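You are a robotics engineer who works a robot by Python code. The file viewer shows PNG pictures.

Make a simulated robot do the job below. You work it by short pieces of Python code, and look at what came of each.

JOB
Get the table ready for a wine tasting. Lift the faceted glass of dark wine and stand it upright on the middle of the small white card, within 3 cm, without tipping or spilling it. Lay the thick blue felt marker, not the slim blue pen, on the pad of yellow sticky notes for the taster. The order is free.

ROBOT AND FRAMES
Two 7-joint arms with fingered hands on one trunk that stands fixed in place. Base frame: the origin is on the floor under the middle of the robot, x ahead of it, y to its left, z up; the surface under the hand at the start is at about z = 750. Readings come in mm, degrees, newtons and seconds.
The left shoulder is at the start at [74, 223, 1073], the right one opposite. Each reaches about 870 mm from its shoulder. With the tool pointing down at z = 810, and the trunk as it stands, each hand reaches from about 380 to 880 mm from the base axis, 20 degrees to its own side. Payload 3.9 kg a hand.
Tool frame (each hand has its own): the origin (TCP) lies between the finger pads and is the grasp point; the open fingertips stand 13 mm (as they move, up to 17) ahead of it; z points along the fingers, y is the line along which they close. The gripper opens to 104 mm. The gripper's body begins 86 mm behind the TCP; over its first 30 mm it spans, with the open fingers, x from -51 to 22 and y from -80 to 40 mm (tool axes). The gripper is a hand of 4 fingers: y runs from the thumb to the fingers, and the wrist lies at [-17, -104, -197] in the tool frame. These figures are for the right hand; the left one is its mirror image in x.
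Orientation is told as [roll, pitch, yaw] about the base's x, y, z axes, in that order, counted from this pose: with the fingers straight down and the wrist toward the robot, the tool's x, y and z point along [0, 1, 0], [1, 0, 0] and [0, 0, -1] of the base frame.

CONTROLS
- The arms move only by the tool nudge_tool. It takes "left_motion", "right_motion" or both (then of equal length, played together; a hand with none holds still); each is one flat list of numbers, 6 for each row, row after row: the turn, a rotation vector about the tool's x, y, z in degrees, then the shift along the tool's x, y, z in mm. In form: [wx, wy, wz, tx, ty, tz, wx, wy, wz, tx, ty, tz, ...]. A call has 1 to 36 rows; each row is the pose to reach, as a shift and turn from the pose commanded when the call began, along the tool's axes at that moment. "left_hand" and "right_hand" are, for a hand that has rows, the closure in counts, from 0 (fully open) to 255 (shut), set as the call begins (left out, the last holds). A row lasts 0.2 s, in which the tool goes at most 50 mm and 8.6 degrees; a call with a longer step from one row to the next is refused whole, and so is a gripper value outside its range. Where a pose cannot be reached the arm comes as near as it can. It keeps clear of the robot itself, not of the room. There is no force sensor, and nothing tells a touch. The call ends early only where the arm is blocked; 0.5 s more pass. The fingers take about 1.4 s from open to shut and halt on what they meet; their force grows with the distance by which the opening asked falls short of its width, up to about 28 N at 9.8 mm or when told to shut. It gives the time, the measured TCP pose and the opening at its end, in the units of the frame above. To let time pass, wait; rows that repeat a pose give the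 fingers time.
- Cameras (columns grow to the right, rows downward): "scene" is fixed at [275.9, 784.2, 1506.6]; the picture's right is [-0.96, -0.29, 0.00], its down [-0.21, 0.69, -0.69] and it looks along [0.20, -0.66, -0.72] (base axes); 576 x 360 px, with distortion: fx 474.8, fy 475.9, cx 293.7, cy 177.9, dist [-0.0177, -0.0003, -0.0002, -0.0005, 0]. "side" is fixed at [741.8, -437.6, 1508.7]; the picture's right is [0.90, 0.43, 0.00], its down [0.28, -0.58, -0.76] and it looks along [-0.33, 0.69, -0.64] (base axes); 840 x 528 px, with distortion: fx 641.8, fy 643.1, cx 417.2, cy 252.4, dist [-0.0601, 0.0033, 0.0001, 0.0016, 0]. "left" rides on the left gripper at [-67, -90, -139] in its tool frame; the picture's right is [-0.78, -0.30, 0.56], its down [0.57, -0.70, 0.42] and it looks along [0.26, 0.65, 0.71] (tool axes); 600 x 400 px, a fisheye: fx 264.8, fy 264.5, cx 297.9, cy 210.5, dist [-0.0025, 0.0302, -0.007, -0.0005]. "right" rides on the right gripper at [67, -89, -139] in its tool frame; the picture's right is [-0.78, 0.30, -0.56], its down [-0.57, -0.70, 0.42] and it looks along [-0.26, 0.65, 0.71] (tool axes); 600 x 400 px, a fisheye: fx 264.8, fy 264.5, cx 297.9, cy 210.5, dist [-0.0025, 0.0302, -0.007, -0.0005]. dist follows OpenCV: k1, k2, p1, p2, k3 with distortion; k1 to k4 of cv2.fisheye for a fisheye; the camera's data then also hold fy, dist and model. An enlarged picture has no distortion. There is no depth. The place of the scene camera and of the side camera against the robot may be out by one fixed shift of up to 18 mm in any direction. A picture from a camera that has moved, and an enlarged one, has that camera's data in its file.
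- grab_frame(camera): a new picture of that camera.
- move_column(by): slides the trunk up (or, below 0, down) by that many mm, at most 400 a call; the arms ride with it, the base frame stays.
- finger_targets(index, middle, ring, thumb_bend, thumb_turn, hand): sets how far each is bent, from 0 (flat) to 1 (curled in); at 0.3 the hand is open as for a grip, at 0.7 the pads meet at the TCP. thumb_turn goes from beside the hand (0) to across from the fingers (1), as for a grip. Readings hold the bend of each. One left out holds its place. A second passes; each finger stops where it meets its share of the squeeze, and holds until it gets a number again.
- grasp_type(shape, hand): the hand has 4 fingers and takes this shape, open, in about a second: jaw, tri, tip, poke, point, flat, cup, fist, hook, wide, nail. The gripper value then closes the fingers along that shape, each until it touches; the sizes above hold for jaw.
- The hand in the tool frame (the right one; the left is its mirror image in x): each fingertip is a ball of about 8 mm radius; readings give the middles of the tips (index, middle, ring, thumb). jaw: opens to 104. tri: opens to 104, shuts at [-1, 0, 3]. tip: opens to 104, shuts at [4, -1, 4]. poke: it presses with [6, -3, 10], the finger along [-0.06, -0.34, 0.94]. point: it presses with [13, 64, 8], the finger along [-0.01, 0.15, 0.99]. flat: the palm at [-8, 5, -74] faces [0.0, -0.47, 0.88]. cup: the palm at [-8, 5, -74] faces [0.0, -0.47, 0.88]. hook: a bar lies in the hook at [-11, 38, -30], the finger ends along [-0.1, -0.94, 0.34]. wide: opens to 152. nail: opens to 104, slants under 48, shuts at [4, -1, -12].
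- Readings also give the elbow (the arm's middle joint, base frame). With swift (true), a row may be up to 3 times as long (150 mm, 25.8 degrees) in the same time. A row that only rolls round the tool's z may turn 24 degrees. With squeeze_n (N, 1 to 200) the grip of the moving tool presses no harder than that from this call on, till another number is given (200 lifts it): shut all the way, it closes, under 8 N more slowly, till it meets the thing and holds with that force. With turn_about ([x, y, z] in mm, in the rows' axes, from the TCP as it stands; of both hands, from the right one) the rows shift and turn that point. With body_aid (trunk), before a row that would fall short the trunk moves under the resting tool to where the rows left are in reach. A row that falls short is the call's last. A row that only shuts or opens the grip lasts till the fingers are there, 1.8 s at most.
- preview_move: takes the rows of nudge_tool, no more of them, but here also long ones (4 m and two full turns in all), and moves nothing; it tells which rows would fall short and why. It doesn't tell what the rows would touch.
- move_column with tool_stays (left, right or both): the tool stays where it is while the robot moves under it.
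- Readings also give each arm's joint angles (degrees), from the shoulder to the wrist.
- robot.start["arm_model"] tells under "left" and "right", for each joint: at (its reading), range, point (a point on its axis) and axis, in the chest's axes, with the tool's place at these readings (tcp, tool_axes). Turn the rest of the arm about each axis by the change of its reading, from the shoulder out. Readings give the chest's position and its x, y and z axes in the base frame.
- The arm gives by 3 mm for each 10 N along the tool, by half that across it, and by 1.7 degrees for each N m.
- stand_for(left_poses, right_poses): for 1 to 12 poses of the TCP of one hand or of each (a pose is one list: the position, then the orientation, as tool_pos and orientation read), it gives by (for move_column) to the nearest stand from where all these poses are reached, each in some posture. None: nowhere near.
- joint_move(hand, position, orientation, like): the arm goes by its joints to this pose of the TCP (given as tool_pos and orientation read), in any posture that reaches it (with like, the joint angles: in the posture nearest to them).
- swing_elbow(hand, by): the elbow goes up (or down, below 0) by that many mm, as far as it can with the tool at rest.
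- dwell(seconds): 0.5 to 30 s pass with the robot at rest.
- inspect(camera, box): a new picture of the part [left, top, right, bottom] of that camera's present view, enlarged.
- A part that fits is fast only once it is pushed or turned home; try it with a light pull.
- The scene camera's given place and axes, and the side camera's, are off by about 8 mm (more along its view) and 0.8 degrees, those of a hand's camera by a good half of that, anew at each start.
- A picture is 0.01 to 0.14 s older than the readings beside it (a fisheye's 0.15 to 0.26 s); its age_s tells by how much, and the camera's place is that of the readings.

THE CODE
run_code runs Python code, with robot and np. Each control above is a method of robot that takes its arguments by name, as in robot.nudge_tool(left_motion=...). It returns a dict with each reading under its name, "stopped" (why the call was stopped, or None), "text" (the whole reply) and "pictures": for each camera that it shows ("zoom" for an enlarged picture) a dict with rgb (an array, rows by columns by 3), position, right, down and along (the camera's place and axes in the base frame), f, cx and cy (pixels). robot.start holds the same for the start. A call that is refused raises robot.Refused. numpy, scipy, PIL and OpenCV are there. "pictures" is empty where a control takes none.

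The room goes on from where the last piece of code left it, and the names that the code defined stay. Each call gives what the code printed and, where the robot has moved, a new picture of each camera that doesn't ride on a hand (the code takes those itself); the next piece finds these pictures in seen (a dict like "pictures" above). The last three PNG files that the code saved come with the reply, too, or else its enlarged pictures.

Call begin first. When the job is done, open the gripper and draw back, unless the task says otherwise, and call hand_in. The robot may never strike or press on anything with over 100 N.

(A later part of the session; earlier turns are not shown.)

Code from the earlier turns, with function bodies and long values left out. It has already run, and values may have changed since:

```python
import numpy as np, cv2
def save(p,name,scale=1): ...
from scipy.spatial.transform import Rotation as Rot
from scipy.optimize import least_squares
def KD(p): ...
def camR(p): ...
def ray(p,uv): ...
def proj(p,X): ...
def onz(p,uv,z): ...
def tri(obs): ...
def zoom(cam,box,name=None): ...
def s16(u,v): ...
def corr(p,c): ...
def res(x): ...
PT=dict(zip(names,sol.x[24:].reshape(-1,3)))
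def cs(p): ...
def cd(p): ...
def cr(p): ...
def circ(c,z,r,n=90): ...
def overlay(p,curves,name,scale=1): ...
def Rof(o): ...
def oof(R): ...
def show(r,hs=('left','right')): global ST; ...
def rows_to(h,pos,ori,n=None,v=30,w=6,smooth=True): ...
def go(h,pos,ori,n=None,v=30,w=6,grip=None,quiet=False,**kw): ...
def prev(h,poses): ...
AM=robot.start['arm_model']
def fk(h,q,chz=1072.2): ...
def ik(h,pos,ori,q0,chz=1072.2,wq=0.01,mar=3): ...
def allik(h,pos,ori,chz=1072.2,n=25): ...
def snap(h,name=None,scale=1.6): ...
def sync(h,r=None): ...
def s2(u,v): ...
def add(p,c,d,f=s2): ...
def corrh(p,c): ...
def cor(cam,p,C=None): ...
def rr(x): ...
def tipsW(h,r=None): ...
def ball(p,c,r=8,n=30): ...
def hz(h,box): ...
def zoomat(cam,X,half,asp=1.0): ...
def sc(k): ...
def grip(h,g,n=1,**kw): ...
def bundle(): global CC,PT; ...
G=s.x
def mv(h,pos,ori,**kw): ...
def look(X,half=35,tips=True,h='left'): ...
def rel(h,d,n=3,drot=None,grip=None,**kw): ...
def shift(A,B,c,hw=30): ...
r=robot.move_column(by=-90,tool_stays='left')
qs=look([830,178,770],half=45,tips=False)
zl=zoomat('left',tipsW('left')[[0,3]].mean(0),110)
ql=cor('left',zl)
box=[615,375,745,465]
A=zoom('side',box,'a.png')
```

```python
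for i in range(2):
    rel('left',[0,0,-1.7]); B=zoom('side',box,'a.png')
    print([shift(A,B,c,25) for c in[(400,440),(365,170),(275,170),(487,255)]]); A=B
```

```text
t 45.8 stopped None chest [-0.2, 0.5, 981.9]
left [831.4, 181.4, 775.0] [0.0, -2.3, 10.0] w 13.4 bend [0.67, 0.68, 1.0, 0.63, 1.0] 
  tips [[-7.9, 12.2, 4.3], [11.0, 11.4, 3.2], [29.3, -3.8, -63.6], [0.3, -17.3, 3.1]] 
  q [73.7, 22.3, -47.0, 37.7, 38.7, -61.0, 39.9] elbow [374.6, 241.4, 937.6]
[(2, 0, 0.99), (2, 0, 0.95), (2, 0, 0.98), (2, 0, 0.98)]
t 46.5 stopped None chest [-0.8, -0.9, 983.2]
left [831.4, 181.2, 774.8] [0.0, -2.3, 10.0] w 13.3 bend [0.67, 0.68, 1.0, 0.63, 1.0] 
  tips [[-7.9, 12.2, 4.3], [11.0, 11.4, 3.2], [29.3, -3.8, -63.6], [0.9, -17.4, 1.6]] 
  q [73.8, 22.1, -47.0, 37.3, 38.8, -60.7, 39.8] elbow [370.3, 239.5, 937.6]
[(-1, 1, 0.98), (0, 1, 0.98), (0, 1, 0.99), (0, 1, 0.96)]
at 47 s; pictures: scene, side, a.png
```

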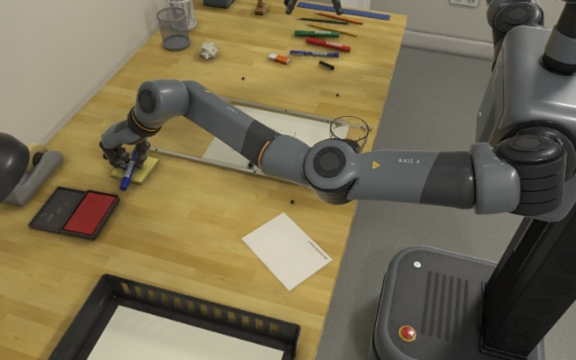

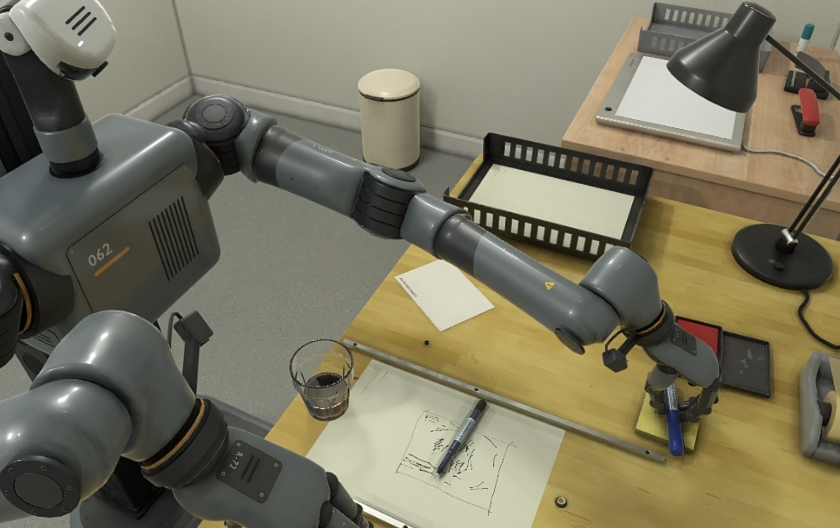

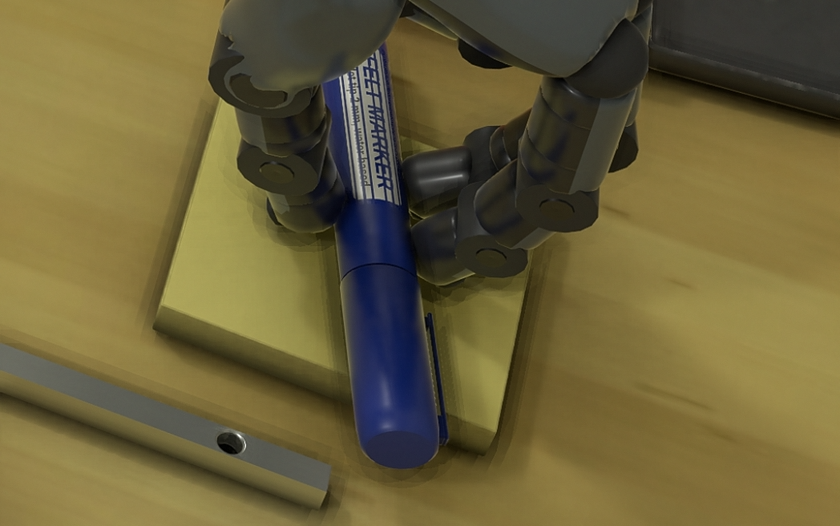

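```python
rel('left',[0,0,1.5]); B=zoom('side',box)
print([shift(A,B,c,25) for c in[(400,440),(365,170),(275,170),(487,255)]]); A=B
zc=zoomat('scene',np.array([830,178,770.]),30,1.6); save(zc,'b.png',1.6)
grip('left',205,n=4)
B=zoom('side',box,'a.png')
print([shift(A,B,c,25) for c in[(400,440),(365,170)]])
zl=zoomat('left',tipsW('left')[[0,3]].mean(0),110); save(zl,'c.png',1.4)
```

```text
t 47.2 stopped None chest [-0.6, -0.8, 983.1]
left [831.4, 181.0, 774.8] [0.0, -2.2, 10.0] w 13.3 bend [0.67, 0.68, 1.0, 0.63, 1.0] 
  tips [[-7.9, 12.2, 4.3], [11.0, 11.4, 3.2], [29.3, -3.8, -63.6], [0.9, -17.4, 1.6]] 
  q [73.8, 22.1, -47.0, 37.4, 38.8, -60.9, 39.8] elbow [370.3, 239.5, 937.6]
[(-1, 0, 0.99), (0, 0, 0.99), (0, 0, 0.99), (0, 1, 0.93)]
t 49.1 stopped None chest [-0.6, -0.8, 983.1]
left [831.3, 180.8, 774.9] [0.0, -2.2, 10.0] w 19.9 bend [0.64, 0.65, 1.0, 0.6, 1.0] 
  tips [[-8.2, 16.0, 3.7], [11.6, 14.5, 3.7], [29.3, -3.8, -63.6], [0.4, -20.3, 3.0]] 
  q [73.8, 22.1, -47.0, 37.3, 38.8, -60.9, 39.8] elbow [376.2, 242.4, 937.5]
[(1, 3, 0.98), (2, 2, 0.95)]
at 49 s; pictures: scene, side, b.png, a.png, c.png
```

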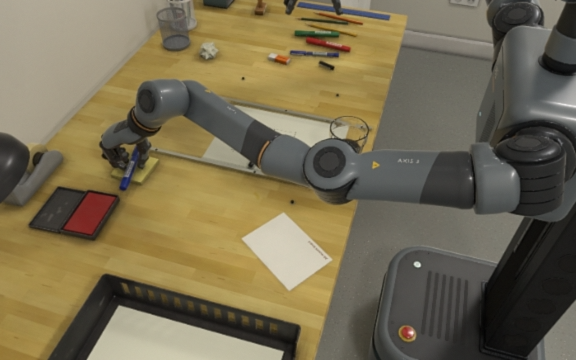

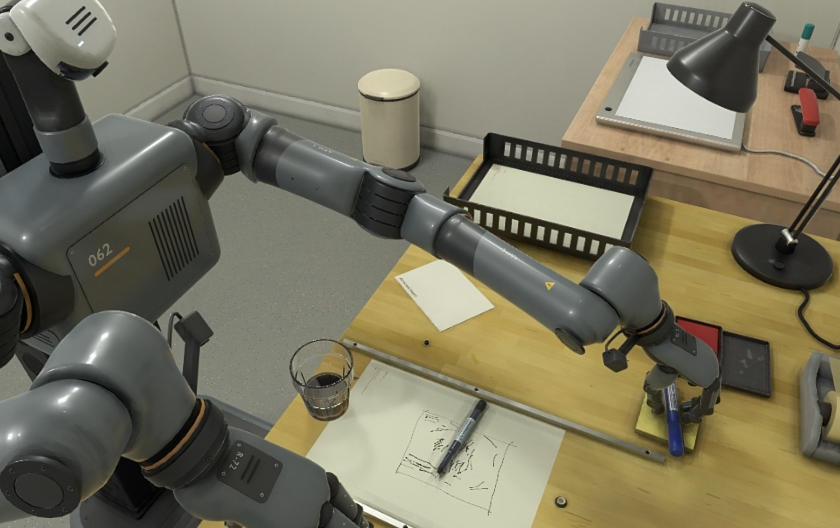

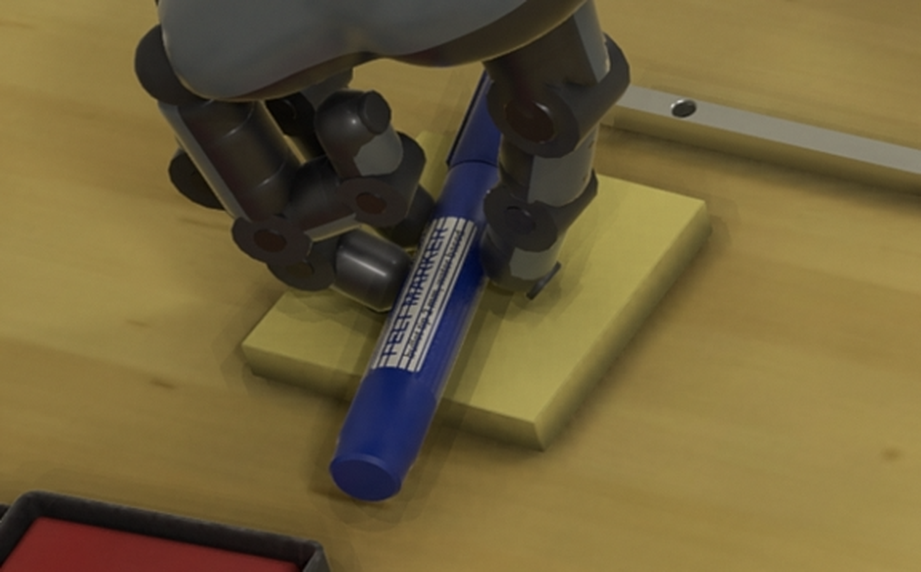

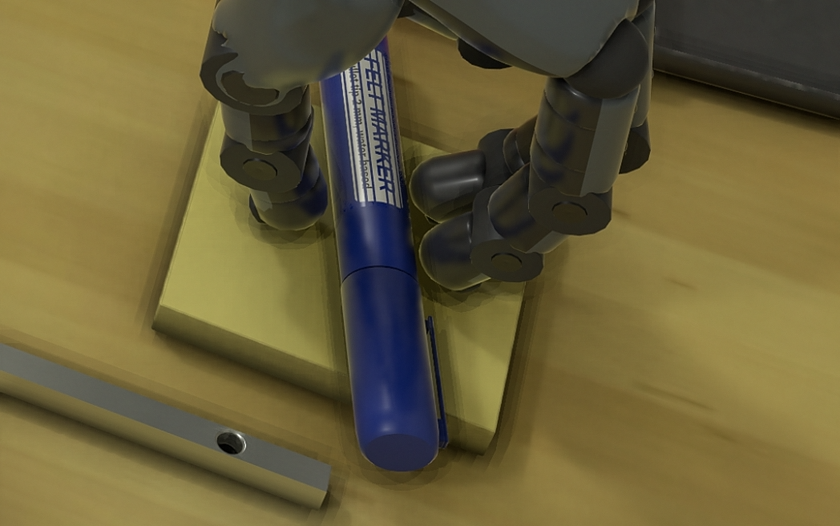

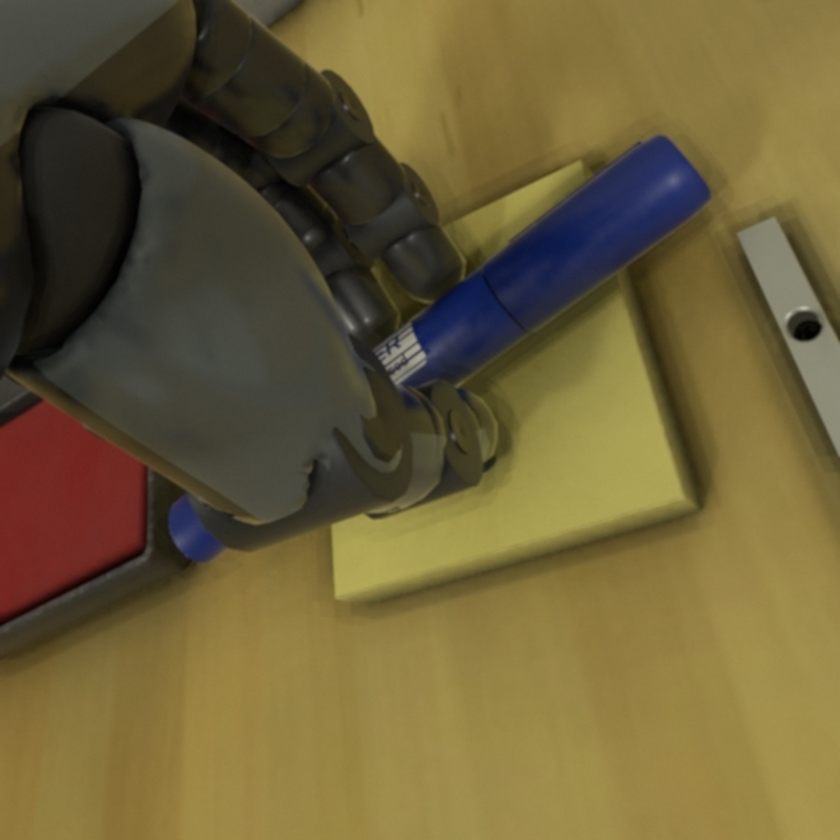

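```python
grip('left',165,n=3)
rel('left',[0,0,60],n=8)
mv('left',[740,260,900],[0,0,0],v=25)
B=zoom('side',box,'a.png')
print([shift(A,B,c,25) for c in[(400,440),(365,170)]])
zc=zoomat('scene',np.array([830,178,770.]),30,1.6); save(zc,'b.png',1.6)
```

```text
t 50.6 stopped None chest [-0.9, -0.9, 983.1]
left [830.3, 179.2, 774.6] [0.1, -2.1, 10.0] w 40.5 bend [0.56, 0.56, 0.95, 0.52, 1.0] 
  tips [[-8.6, 26.5, 3.9], [11.3, 25.9, 3.7], [30.2, -6.7, -54.4], [-0.2, -32.1, 2.8]] 
  q [73.7, 22.2, -46.9, 37.7, 38.8, -61.2, 39.8] elbow [375.0, 240.3, 936.6]
t 52.5 stopped None chest [-0.3, -0.8, 983.1]
left [830.1, 180.5, 833.9] [0.0, -2.1, 10.1] w 35.7 bend [0.56, 0.56, 0.95, 0.57, 1.0] 
  tips [[-8.6, 26.5, 3.9], [11.3, 25.9, 3.7], [30.2, -6.7, -54.4], [-0.1, -26.3, 3.1]] 
  q [78.3, 23.6, -44.6, 38.3, 40.1, -66.4, 37.5] elbow [378.1, 237.7, 964.9]
t 54.8 stopped None chest [0.9, -0.0, 981.0]
left [740.5, 260.5, 899.0] [0.1, -0.1, 0.1] w 35.7 bend [0.56, 0.56, 0.95, 0.57, 1.0] 
  tips [[-8.6, 26.5, 3.9], [11.3, 25.9, 3.7], [30.2, -6.7, -54.4], [-0.1, -26.3, 3.1]] 
  q [63.9, 46.8, -32.2, 77.5, 50.2, -82.8, 29.7] elbow [332.7, 368.7, 942.0]
[(1, 3, 0.97), (2, 2, 0.92)]
at 55 s; pictures: scene, side, a.png, b.png
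```

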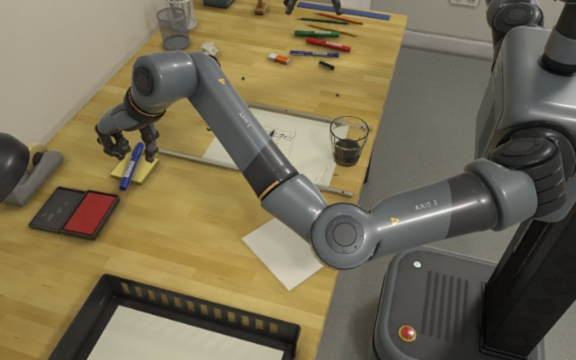

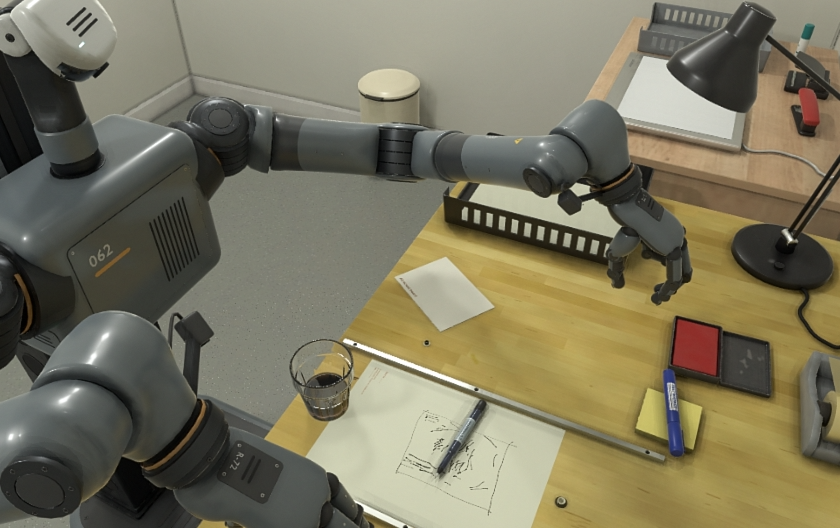

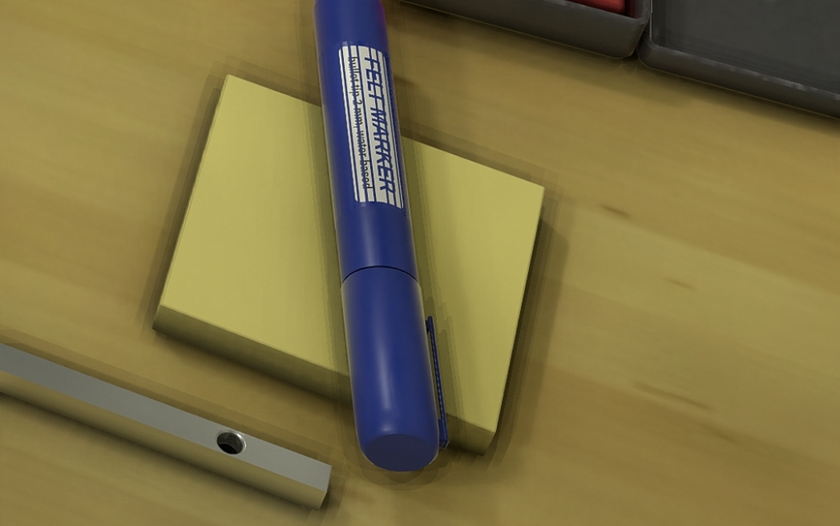

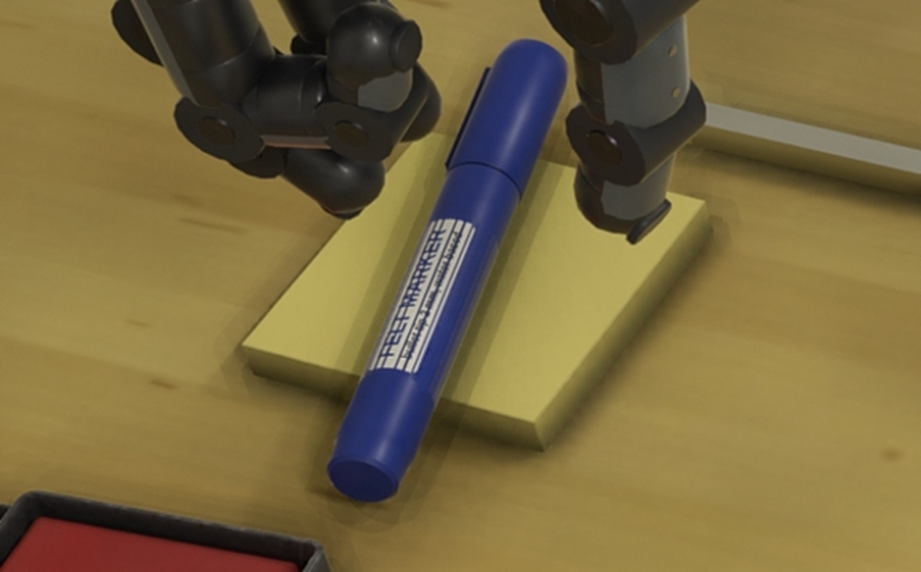

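```python
card=np.mean([PT[k] for k in('cA','cB','cC','cD')],0); print(card,G)
lo,hi=np.array(AM['left']['range']).T
def ikm(h,pos,ori,q0,chz):
    Rb=Rof(ori); mid=(lo+hi)/2; half=(hi-lo)/2
    def f(q):
        p,R,_=fk(h,q,chz); return np.r_[p-pos,3*Rot.from_matrix(R@Rb.T).as_rotvec(degrees=True),0.002*(q-q0),0.5*((q-mid)/half)**3]
    s=least_squares(f,np.clip(q0,lo+1,hi-1),bounds=(lo,hi),max_nfev=80)
    return s.x,np.linalg.norm(s.fun[:6])
for fam,q0 in(('A',np.array([40,60,-60,120,30,-50,50.])),('B',np.array([70,62,-70,125,-120,55,-135.]))):
  for chz in(1072,1180,1280):
    for yaw in(-60,-35,-10):
        o=[]
        for pos in([390,6,820],[446,283,820],[446,283,900]):
            q,e=ikm('left',np.array(pos,float),[0,0,yaw],q0,chz); o.append(f"{q.round(0).astype(int)} e{e:.0f} m{np.minimum(q-lo,hi-q).min():.0f}")
        print(fam,chz,yaw,*o)
```

```text
[445.9 283.2 750.2] [390.2   6.  838.8  40.9]
A 1072 -60 [ 29  49 -48 143  45 -74  22] e0 m1 [ -8  84   3 129  99 -56 -29] e0 m15 [ -4  79  15 130 103 -71 -24] e0 m14
A 1072 -35 [ 17  30 -49 143  15 -94  35] e0 m1 [-16  72   6 138  69 -59   4] e0 m6 [-14  78  20 139  83 -66   7] e0 m5
A 1072 -10 [   9   11  -53  136  -14 -106   41] e0 m8 [-18  79   0 143  45 -59  44] e0 m1 [-50  98  44 144  66 -51  49] e0 m0
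A 1180 -60 [ 28  53 -65 133  32 -56  24] e0 m11 [  6  87 -30 123  94 -38 -34] e0 m21 [ -6  89  -6 128 100 -48 -31] e0 m16
A 1180 -35 [ 19  44 -65 133   9 -70  47] e0 m11 [ 22  98 -62 130  44 -19  33] e0 m14 [ -2 110 -25 138  70 -21  22] e0 m6
A 1180 -10 [ 16  34 -67 130  -7 -88  67] e0 m14 [  8  93 -51 133  17 -36  73] e0 m11 [-12 107 -19 141  35 -35  70] e0 m3
A 1280 -60 [ 25  48 -74 119  22 -43  23] e0 m25 [ 17  79 -52 112  90 -29 -39] e0 m32 [  8  86 -35 121  93 -36 -35] e0 m23
A 1280 -35 [ 15  41 -70 118   0 -56  50] e0 m26 [ 18  83 -67 115  26 -15  40] e0 m29 [ 24  96 -67 127  38 -17  37] e0 m17
A 1280 -10 [ 13  33 -72 115 -13 -72  73] e0 m29 [  4  76 -54 117   5 -34  71] e0 m27 [  8  90 -53 130  14 -36  74] e0 m14
B 1072 -60 [  91   68  -96  126 -103   34 -156] e0 m16 [ 124   99 -147  126 -111   22 -172] e78 m0 [ 141  106 -147  130 -101   42 -172] e96 m0
B 1072 -35 [  87   64  -86  133 -124   55 -114] e0 m11 [  72  110  -91  127  -97   28 -172] e29 m0 [  89  116  -94  130  -90   42 -172] e39 m0
B 1072 -10 [ 101   52  -95  132 -124   70  -79] e0 m12 [  39  112  -55  128 -104   33 -144] e0 m16 [  60  119  -66  130  -88   40 -156] e0 m14
B 1180 -60 [  85   57 -105  119 -127   27 -139] e0 m25 [ 107   79 -147  108 -164  -20 -115] e19 m0 [ 119   96 -147  124 -113   15 -172] e70 m0
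B 1180 -35 [  69   56  -88  126 -144   54 -112] e0 m18 [ 105   89 -147  113  -97    1 -172] e11 m0 [ 120  104 -147  122 -100   20 -172] e24 m0
B 1180 -10 [  88   43 -102  125 -143   70  -72] e0 m19 [  39   97  -67  122 -131   31 -128] e0 m22 [  41  108  -60  127 -112   32 -140] e0 m17
B 1280 -60 [  68   49 -101  107 -140   25 -139] e0 m24 [  90   66 -141   94 -150  -20 -128] e0 m6 [ 106   76 -147  106 -164  -18 -114] e9 m0
B 1280 -35 [  53   49  -86  114 -158   50 -115] e0 m6 [  75   79 -122  102 -134    0 -137] e0 m25 [ 108   81 -147  115 -156    2 -105] e0 m0
B 1280 -10 [  75   35 -107  113 -156   67  -69] e0 m8 [  22   82  -58  110 -146   30 -127] e0 m18 [  36   95  -65  120 -134   31 -126] e0 m24
at 55 s; pictures: none, as the robot has not moved
```

```python
mv('left',[640,200,950],[0,0,-25],v=25)
r=robot.grasp_type(shape='jaw',hand='left'); show(r,('left',))
r=robot.move_column(by=290,tool_stays='both'); show(r); print(r['text'][-400:]); sync('left'); sync('right')
prev('left',[([500,100,950],[0,0,-25]),([390,6,920],[0,0,-25]),([390,6,815],[0,0,-25]),([390,6,870],[0,0,-25]),([418,144,870],[0,0,-25]),([446,283,870],[0,0,-25]),([446,283,815],[0,0,-25]),([446,283,920],[0,0,-25])])
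prev('right',[([520,-250,880],[0,0,35])])
```

```text
t 57.0 stopped None chest [-0.2, 1.1, 984.1]
left [640.9, 199.4, 950.0] [0.1, -0.1, -24.9] w 35.7 bend [0.56, 0.56, 0.95, 0.57, 1.0] 
  tips [[-8.6, 26.5, 3.9], [11.3, 25.9, 3.7], [30.2, -6.7, -54.4], [-0.1, -26.3, 3.1]] 
  q [58.3, 53.0, -22.5, 100.6, 66.7, -90.9, 19.0] elbow [306.4, 404.3, 942.7]
t 57.9 stopped None chest [-0.1, 1.1, 984.1]
left [641.0, 199.3, 949.8] [0.0, 0.0, -24.9] w 101.6 bend [0.31, 0.31, 0.37, 0.3, 0.98] 
  tips [[-12.5, 59.1, 2.8], [10.3, 58.6, 4.8], [34.2, 49.5, 2.1], [-0.3, -60.1, 1.3]] 
  q [58.4, 53.0, -22.5, 100.5, 66.8, -90.9, 19.0] elbow [308.0, 400.9, 940.0]
t 62.7 stopped None chest [0.2, -0.7, 1270.9]
left [640.6, 199.8, 949.6] [0.0, 0.0, -24.9] w 103.9 bend [0.3, 0.3, 0.3, 0.3, 0.98] 
  tips [[-12.5, 59.1, 2.8], [11.3, 60.4, 4.1], [35.2, 60.5, 0.4], [0.3, -59.9, 0.9]] 
  q [31.2, 46.8, -34.6, 99.0, 46.4, -61.2, 16.2] elbow [239.5, 407.2, 1113.3]
right [542.0, -251.2, 962.3] [-0.3, 0.0, 10.3] w 103.8 bend [0.3, 0.3, 0.3, 0.3, 0.98] 
  tips [[12.8, 58.6, 3.6], [-10.8, 60.5, 3.9], [-34.9, 60.7, 0.5], [0.0, -59.5, -0.2]] 
  q [48.0, 84.8, -61.6, 108.2, -116.1, 41.8, -142.9] elbow [192.4, -490.6, 1277.2]
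 jaw
right_bend: [0.3, 0.3, 0.3, 0.3, 0.98]
right_fingertips: [[12.8, 58.6, 3.6], [-10.8, 60.5, 3.9], [-34.9, 60.7, 0.5], [0.0, -59.5, -0.2]]
right_joint angles: [48.0, 84.8, -61.6, 108.2, -116.1, 41.8, -142.9]
right_elbow: [192.4, -490.6, 1277.2]
trunk travel left (down, up): [-725.0, 215.0]
chest position: [0.2, -0.7, 1270.9]
chest axes: [[1.0, 0.0, -0.0001], [0.0, 1.0, 0.0], [0.0001, 0.0, 1.0]]
every row is in reach
left fingertips at the last pose, as now bent (base frame): [[495.0, 247.0, 918.0], [505.0, 268.0, 917.0], [516.0, 289.0, 921.0], [392.0, 309.0, 920.0]]
every row is in reach
right fingertips at the last pose, as now bent (base frame): [[561.0, -205.0, 877.0], [575.0, -223.0, 876.0], [589.0, -243.0, 880.0], [470.0, -283.0, 879.0]]
at 63 s; pictures: scene, side
```

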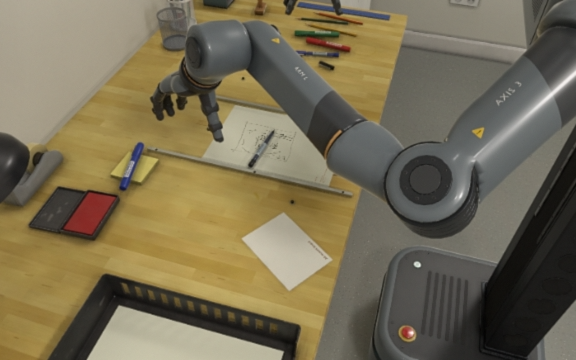

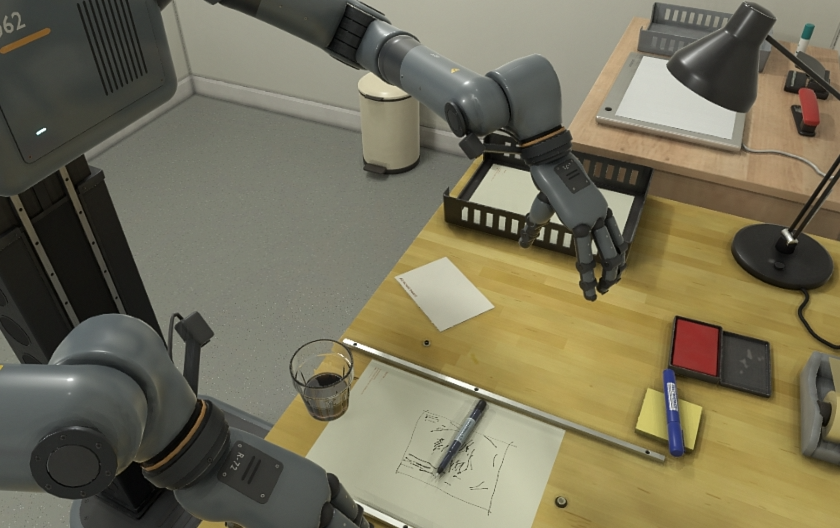

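```python
mv('right',[520,-250,890],[0,0,35],v=25)
xh=Rof([0,0,-25])[:,0]; yh=Rof([0,0,-25])[:,1]
tg=np.array([G[0],G[1],0])-4*xh; print(tg)
mv('left',[tg[0],tg[1],930],[0,0,-25],v=30)
mv('left',[tg[0],tg[1],870],[0,0,-25],v=15)
def lookG(c,half=(55,45,75),zr=None):
    zr=zr or G[2]; out={}
    for cam,nm,k,hf in(('side','a.png',1.2,half[0]),('right','b.png',1.5,half[2]),('left','c.png',1.5,110)):
        z=zoomat(cam,np.array([c[0],c[1],zr-10]),hf,1.6 if cam=='side' else 1); q=cor(cam,z); out[cam]=q
        overlay(q,[np.vstack([ball(q,t,n=14) for t in tipsW('left')]),circ(c,zr,G[3],40)],nm,k)
    return out
Q=lookG(G)
```

```text
t 66.2 stopped None chest [0.6, 1.1, 1272.5]
right [519.5, -248.6, 890.0] [0.2, -0.2, 34.9] w 103.8 bend [0.3, 0.3, 0.3, 0.3, 0.98] 
  tips [[12.8, 58.6, 3.6], [-10.8, 60.5, 3.9], [-34.9, 60.7, 0.5], [0.0, -59.5, -0.2]] 
  q [106.5, 62.8, -147.8, 98.2, -121.9, -6.7, -125.2] elbow [299.5, -392.6, 1390.8]
[388.5   2.4   0. ]
t 70.0 stopped None chest [0.6, 0.7, 1272.5]
left [385.9, 2.7, 928.9] [0.0, 0.2, -25.3] w 103.9 bend [0.3, 0.3, 0.3, 0.3, 0.98] 
  tips [[-12.5, 59.1, 2.8], [11.3, 60.4, 4.1], [35.1, 59.9, -0.1], [0.3, -59.9, 0.9]] 
  q [12.0, 33.9, -60.3, 133.8, 0.3, -81.7, 47.5] elbow [148.9, 361.4, 1027.1]
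t 71.7 stopped None chest [0.6, 0.7, 1272.1]
left [389.1, 2.1, 871.9] [-0.1, -0.2, -25.0] w 103.9 bend [0.3, 0.3, 0.3, 0.3, 0.98] 
  tips [[-12.5, 59.1, 2.8], [11.3, 60.4, 4.1], [35.1, 59.9, -0.1], [0.3, -59.9, 0.9]] 
  q [9.5, 34.5, -63.0, 125.6, -4.1, -71.9, 49.7] elbow [133.1, 361.2, 1027.2]
at 72 s; pictures: scene, side, a.png, b.png, c.png
```

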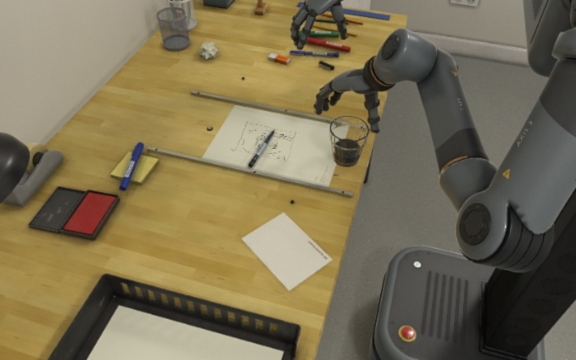

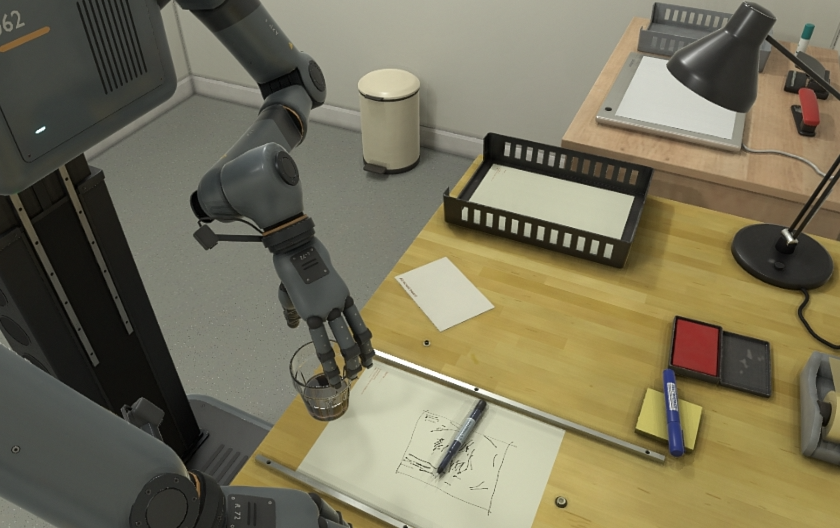

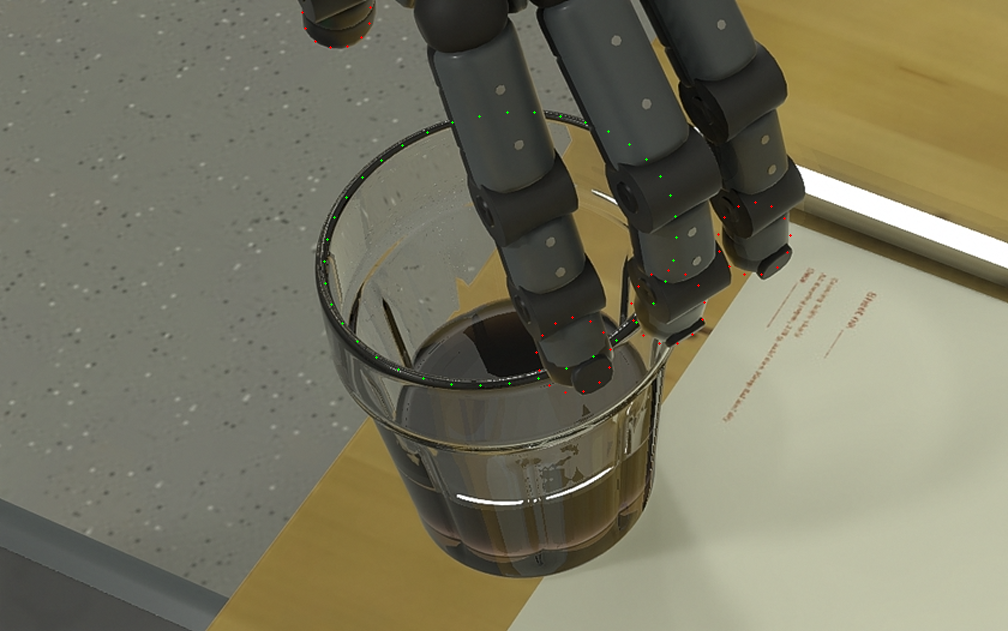

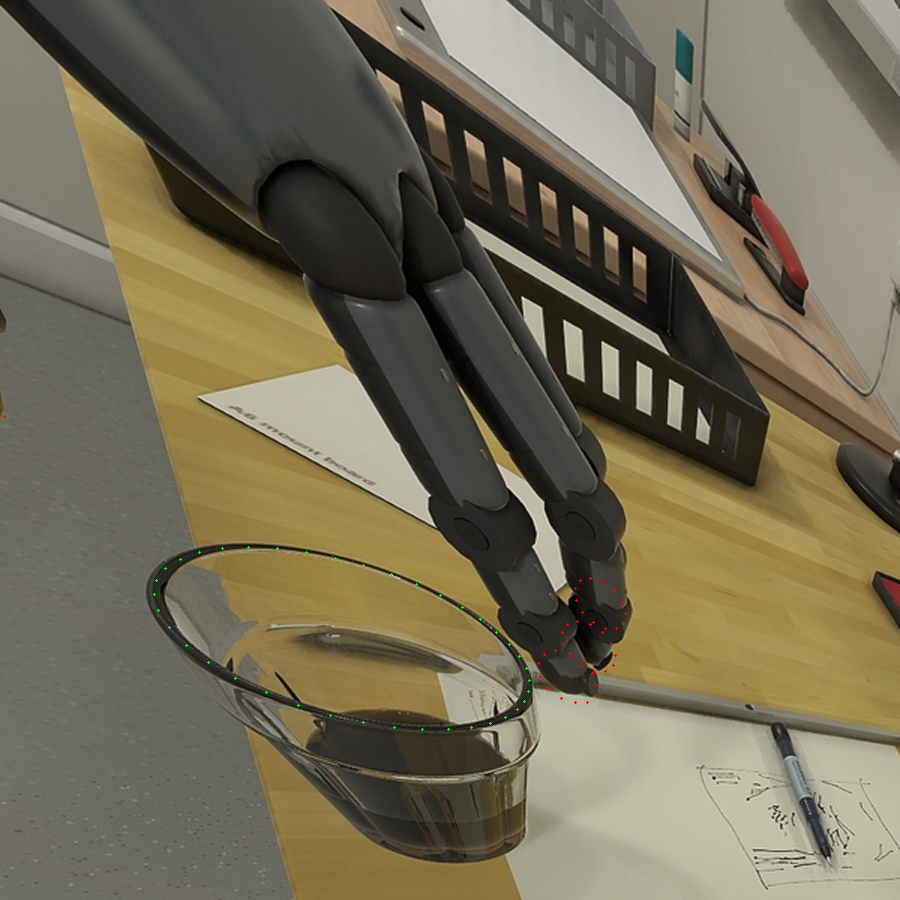

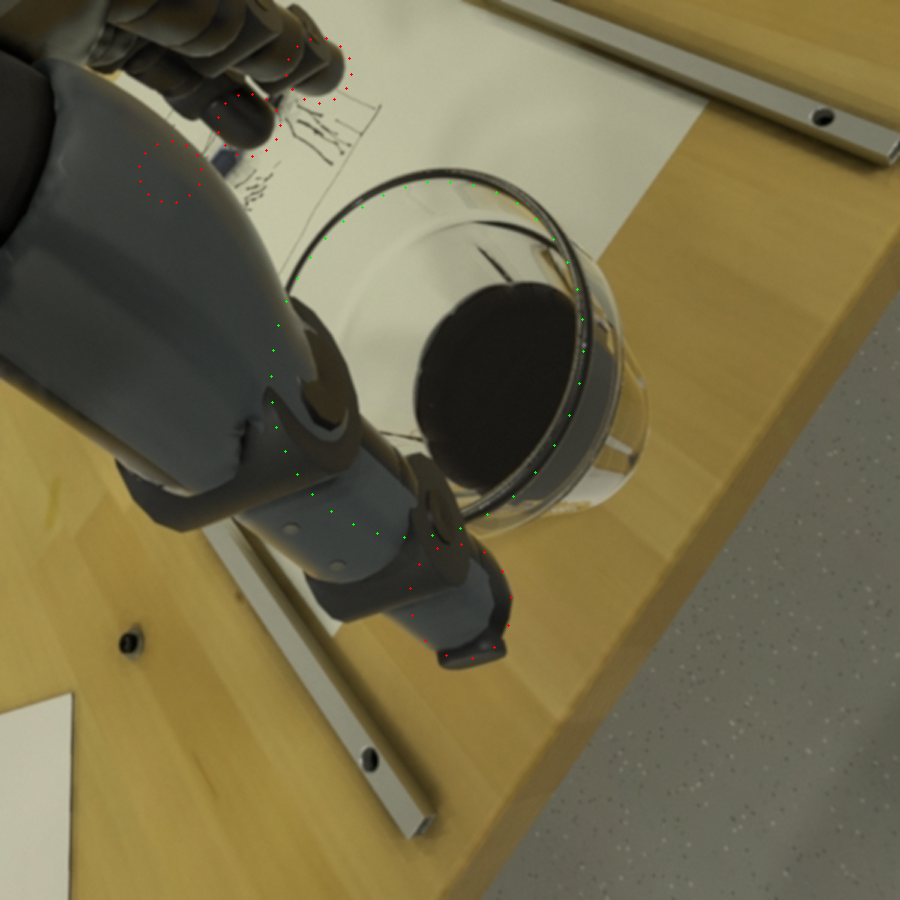

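```python
mv('left',[tg[0]+0.5,tg[1],845],[0,0,-25],v=8)
mv('left',[tg[0]+0.5,tg[1],825],[0,0,-25],v=8)
def lookG(c,zr=None,ov=True):
    zr=zr or G[2]; out={}
    for cam,nm,k,hf in(('side','a.png',1.2,50),('scene','b.png',1.7,38),('left','c.png',1.5,110)):
        z=zoomat(cam,np.array([c[0],c[1],zr-20]),hf,1.6 if cam!='left' else 1); q=cor(cam,z); out[cam]=q
        overlay(q,[np.vstack([ball(q,t,n=14) for t in tipsW('left')]),circ(c,zr,G[3],40)] if ov else [],nm,k)
    return out
Q=lookG(G)
print([round(float(np.hypot(*(t[:2]-G[:2]))-8-42),1) for t in tipsW('left')])
```

```text
t 73.2 stopped None chest [0.6, 0.8, 1272.1]
left [387.5, 3.3, 843.9] [-0.1, -0.1, -25.0] w 103.9 bend [0.3, 0.3, 0.3, 0.3, 0.98] 
  tips [[-12.5, 59.1, 2.8], [11.3, 60.4, 4.1], [35.1, 59.9, -0.1], [0.3, -59.9, 0.9]] 
  q [8.0, 34.3, -63.9, 121.5, -6.2, -67.4, 50.5] elbow [124.7, 361.6, 1021.0]
t 74.3 stopped None chest [0.5, 0.7, 1272.1]
left [390.8, 2.3, 826.4] [0.0, -0.2, -25.0] w 103.9 bend [0.3, 0.3, 0.3, 0.3, 0.98] 
  tips [[-12.5, 59.1, 2.8], [11.3, 60.4, 4.1], [35.1, 59.9, -0.1], [0.3, -59.9, 0.9]] 
  q [7.7, 33.5, -64.3, 118.2, -7.1, -64.7, 51.0] elbow [125.6, 358.7, 1021.2]
[13.1, 13.0, 19.8, 7.9]
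at 74 s; pictures: scene, side, a.png, b.png, c.png
```

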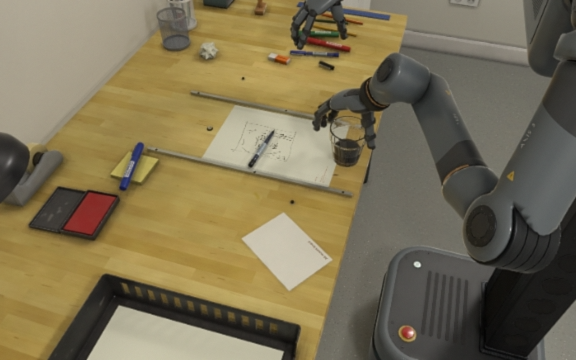

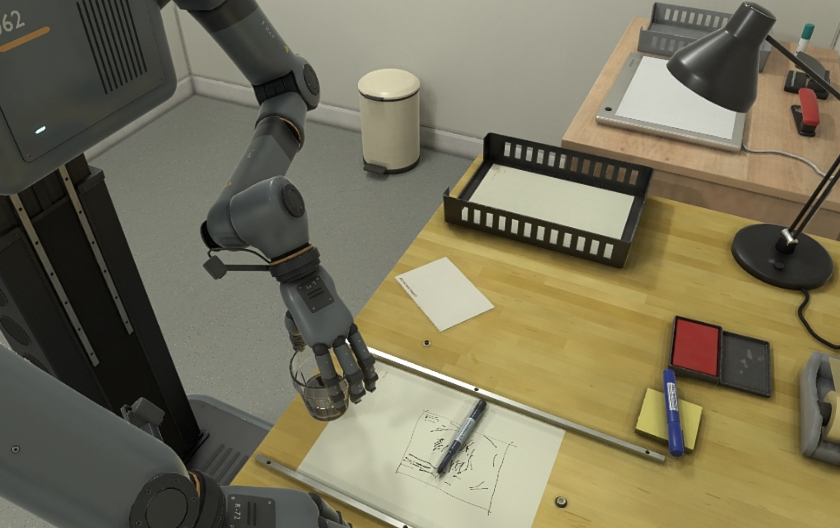

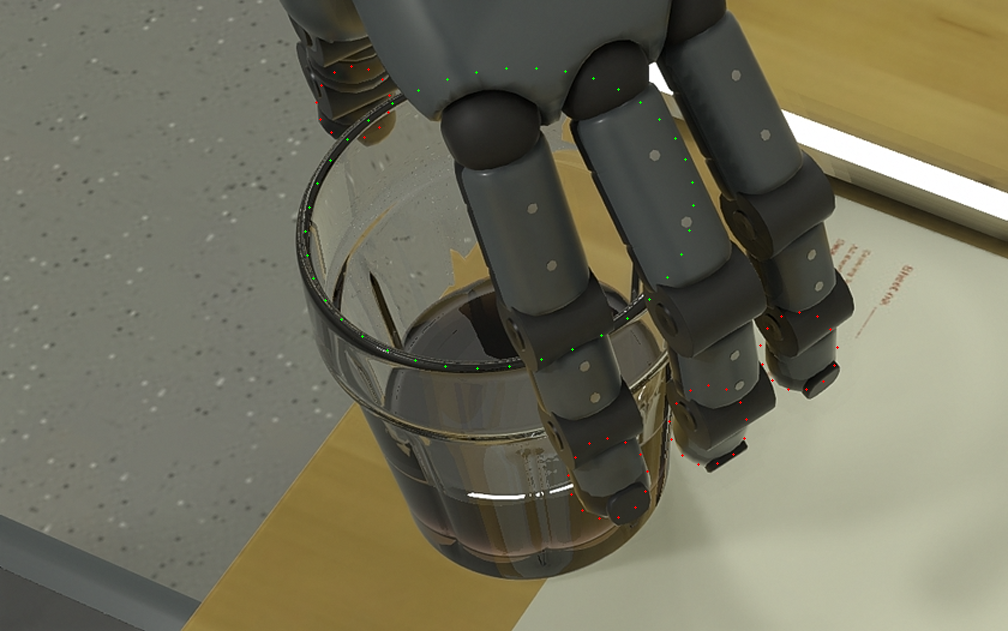

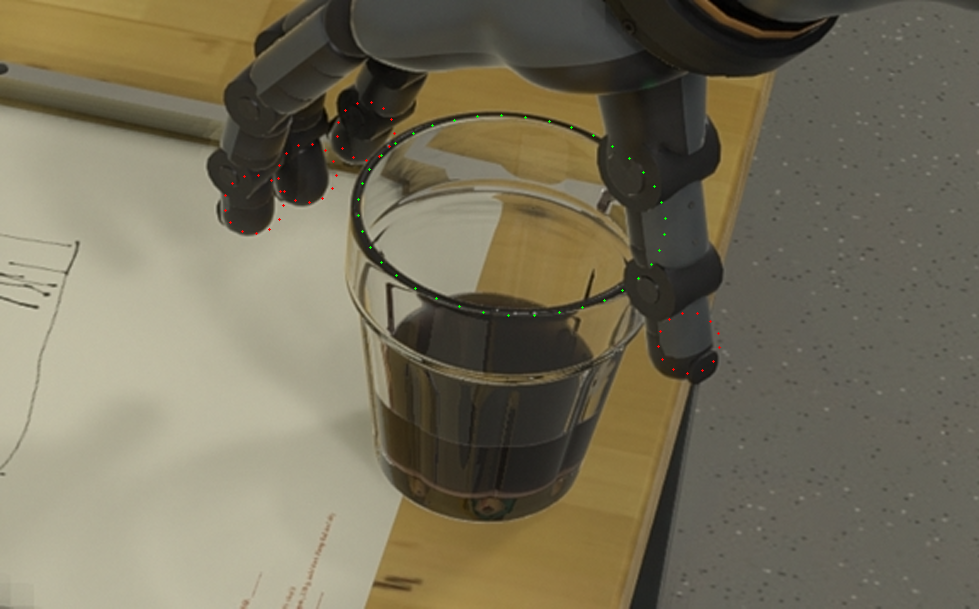

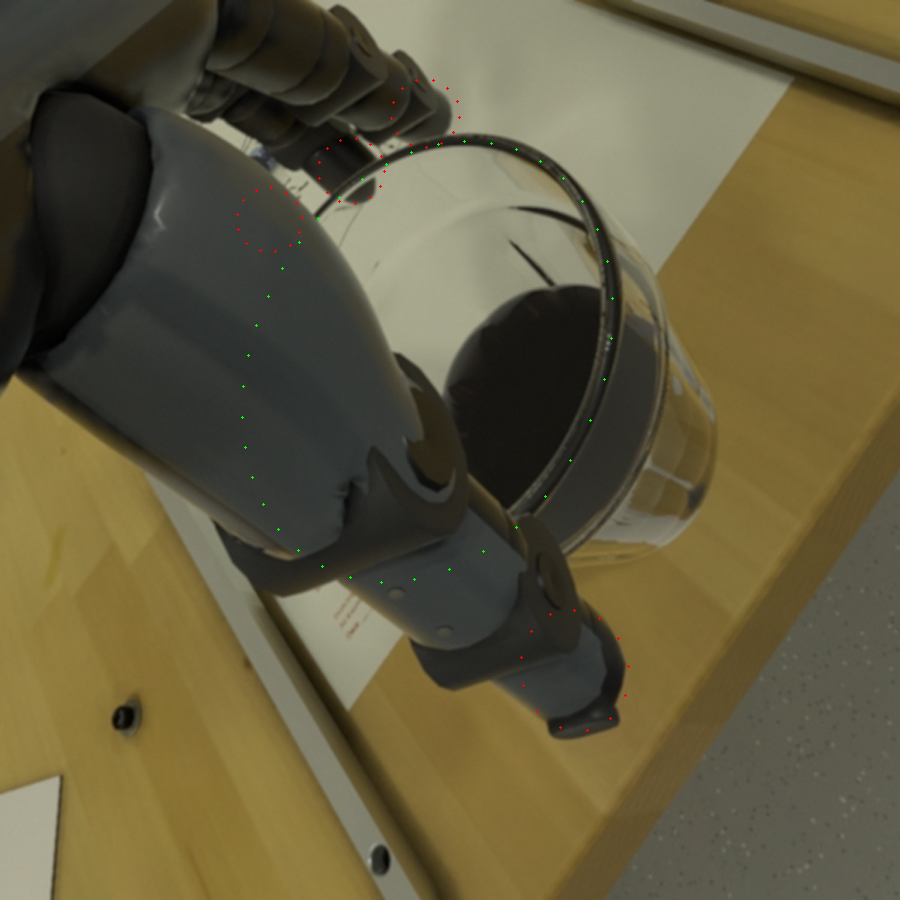

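```python
rel('left',-3.5*yh+[0,0,-1.5],n=4)
grip('left',28,n=3,squeeze_n=6)
Q=lookG(G)
print([round(float(np.hypot(*(t[:2]-G[:2]))-8-42),1) for t in tipsW('left')])
```

```text
t 75.2 stopped None chest [0.5, 0.7, 1272.1]
left [388.3, 2.3, 824.5] [-0.1, -0.2, -25.0] w 103.9 bend [0.3, 0.3, 0.3, 0.3, 0.98] 
  tips [[-12.5, 59.1, 2.8], [11.3, 60.4, 4.1], [35.1, 59.9, -0.1], [0.3, -59.9, 0.9]] 
  q [7.2, 33.8, -64.4, 118.4, -7.6, -64.5, 51.1] elbow [120.8, 359.0, 1021.0]
t 76.5 stopped None chest [0.5, 0.7, 1272.1]
left [388.5, 2.3, 824.7] [0.0, -0.1, -25.0] w 93.1 bend [0.36, 0.34, 0.38, 0.33, 0.99] 
  tips [[-12.0, 51.9, 5.7], [10.9, 54.1, 4.3], [33.9, 49.0, 0.4], [-0.2, -50.9, 3.9]] 
  q [7.2, 33.7, -64.4, 118.4, -7.6, -64.6, 51.1] elbow [120.8, 359.0, 1021.0]
[4.3, 4.5, 7.4, 1.1]
at 77 s; pictures: scene, side, a.png, b.png, c.png
```

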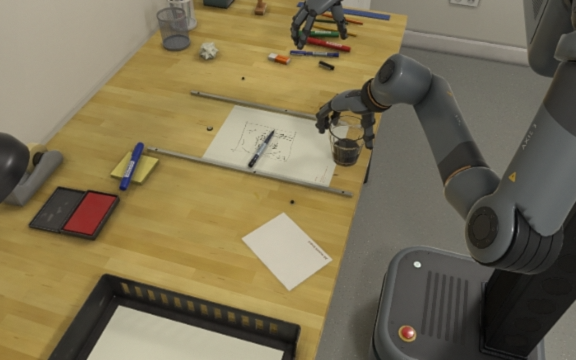

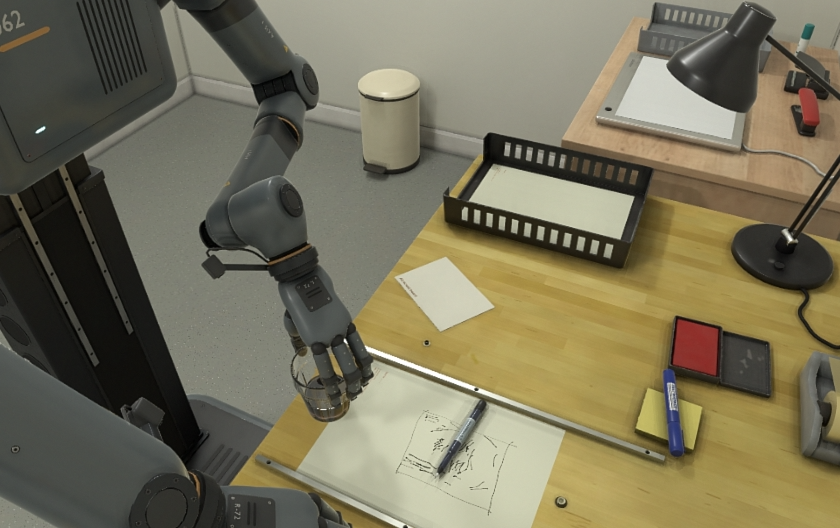

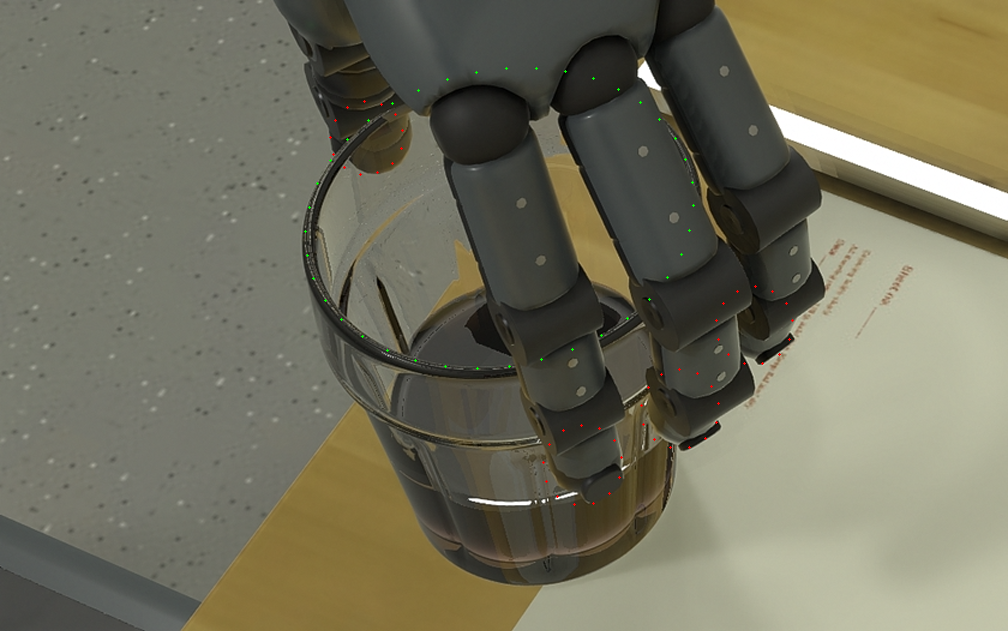

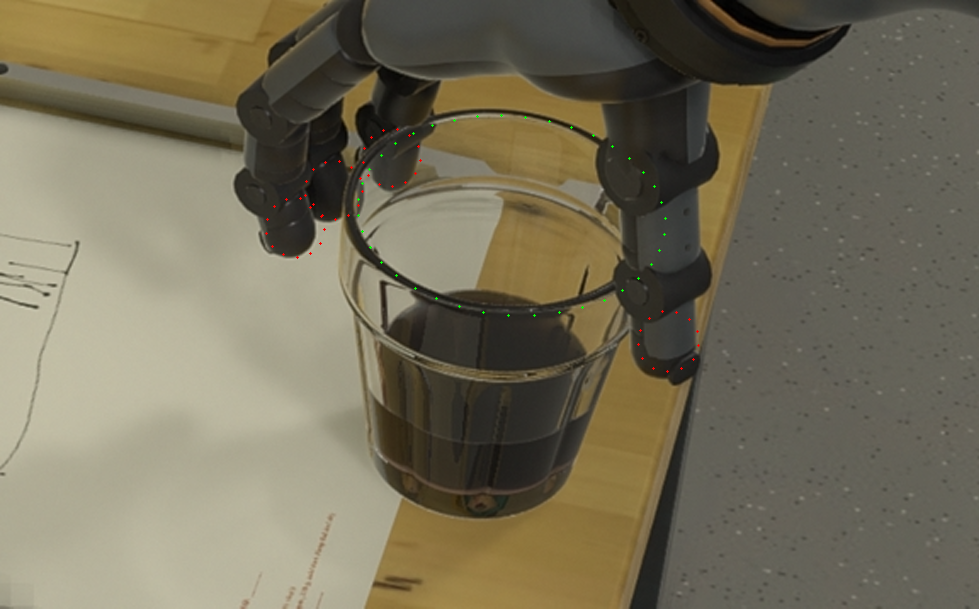

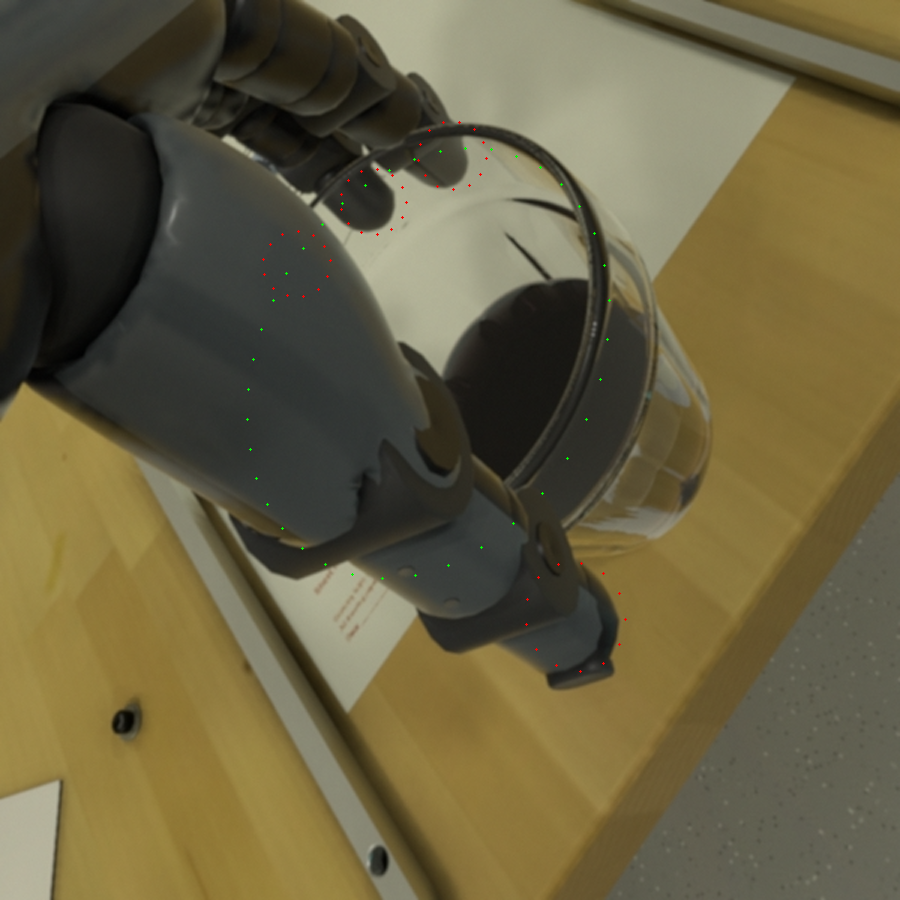

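```python
prev('right',[([480,-220,860],[0,0,55])])
prev('right',[([470,-230,880],[0,-15,60])])
T=tipsW('left')
z=zoomat('scene',T[3]+[5,0,15],16,1.6); save(z,'a.png',1.6)
p=snap('right','b.png',1.6)
```

```text
every row is in reach
right fingertips at the last pose, as now bent (base frame): [[504.0, -163.0, 857.0], [523.0, -175.0, 856.0], [543.0, -189.0, 860.0], [445.0, -267.0, 859.0]]
every row is in reach
right fingertips at the last pose, as now bent (base frame): [[488.0, -172.0, 893.0], [509.0, -183.0, 892.0], [529.0, -196.0, 896.0], [441.0, -278.0, 864.0]]
at 77 s; pictures: scene, side, a.png, b.png
```

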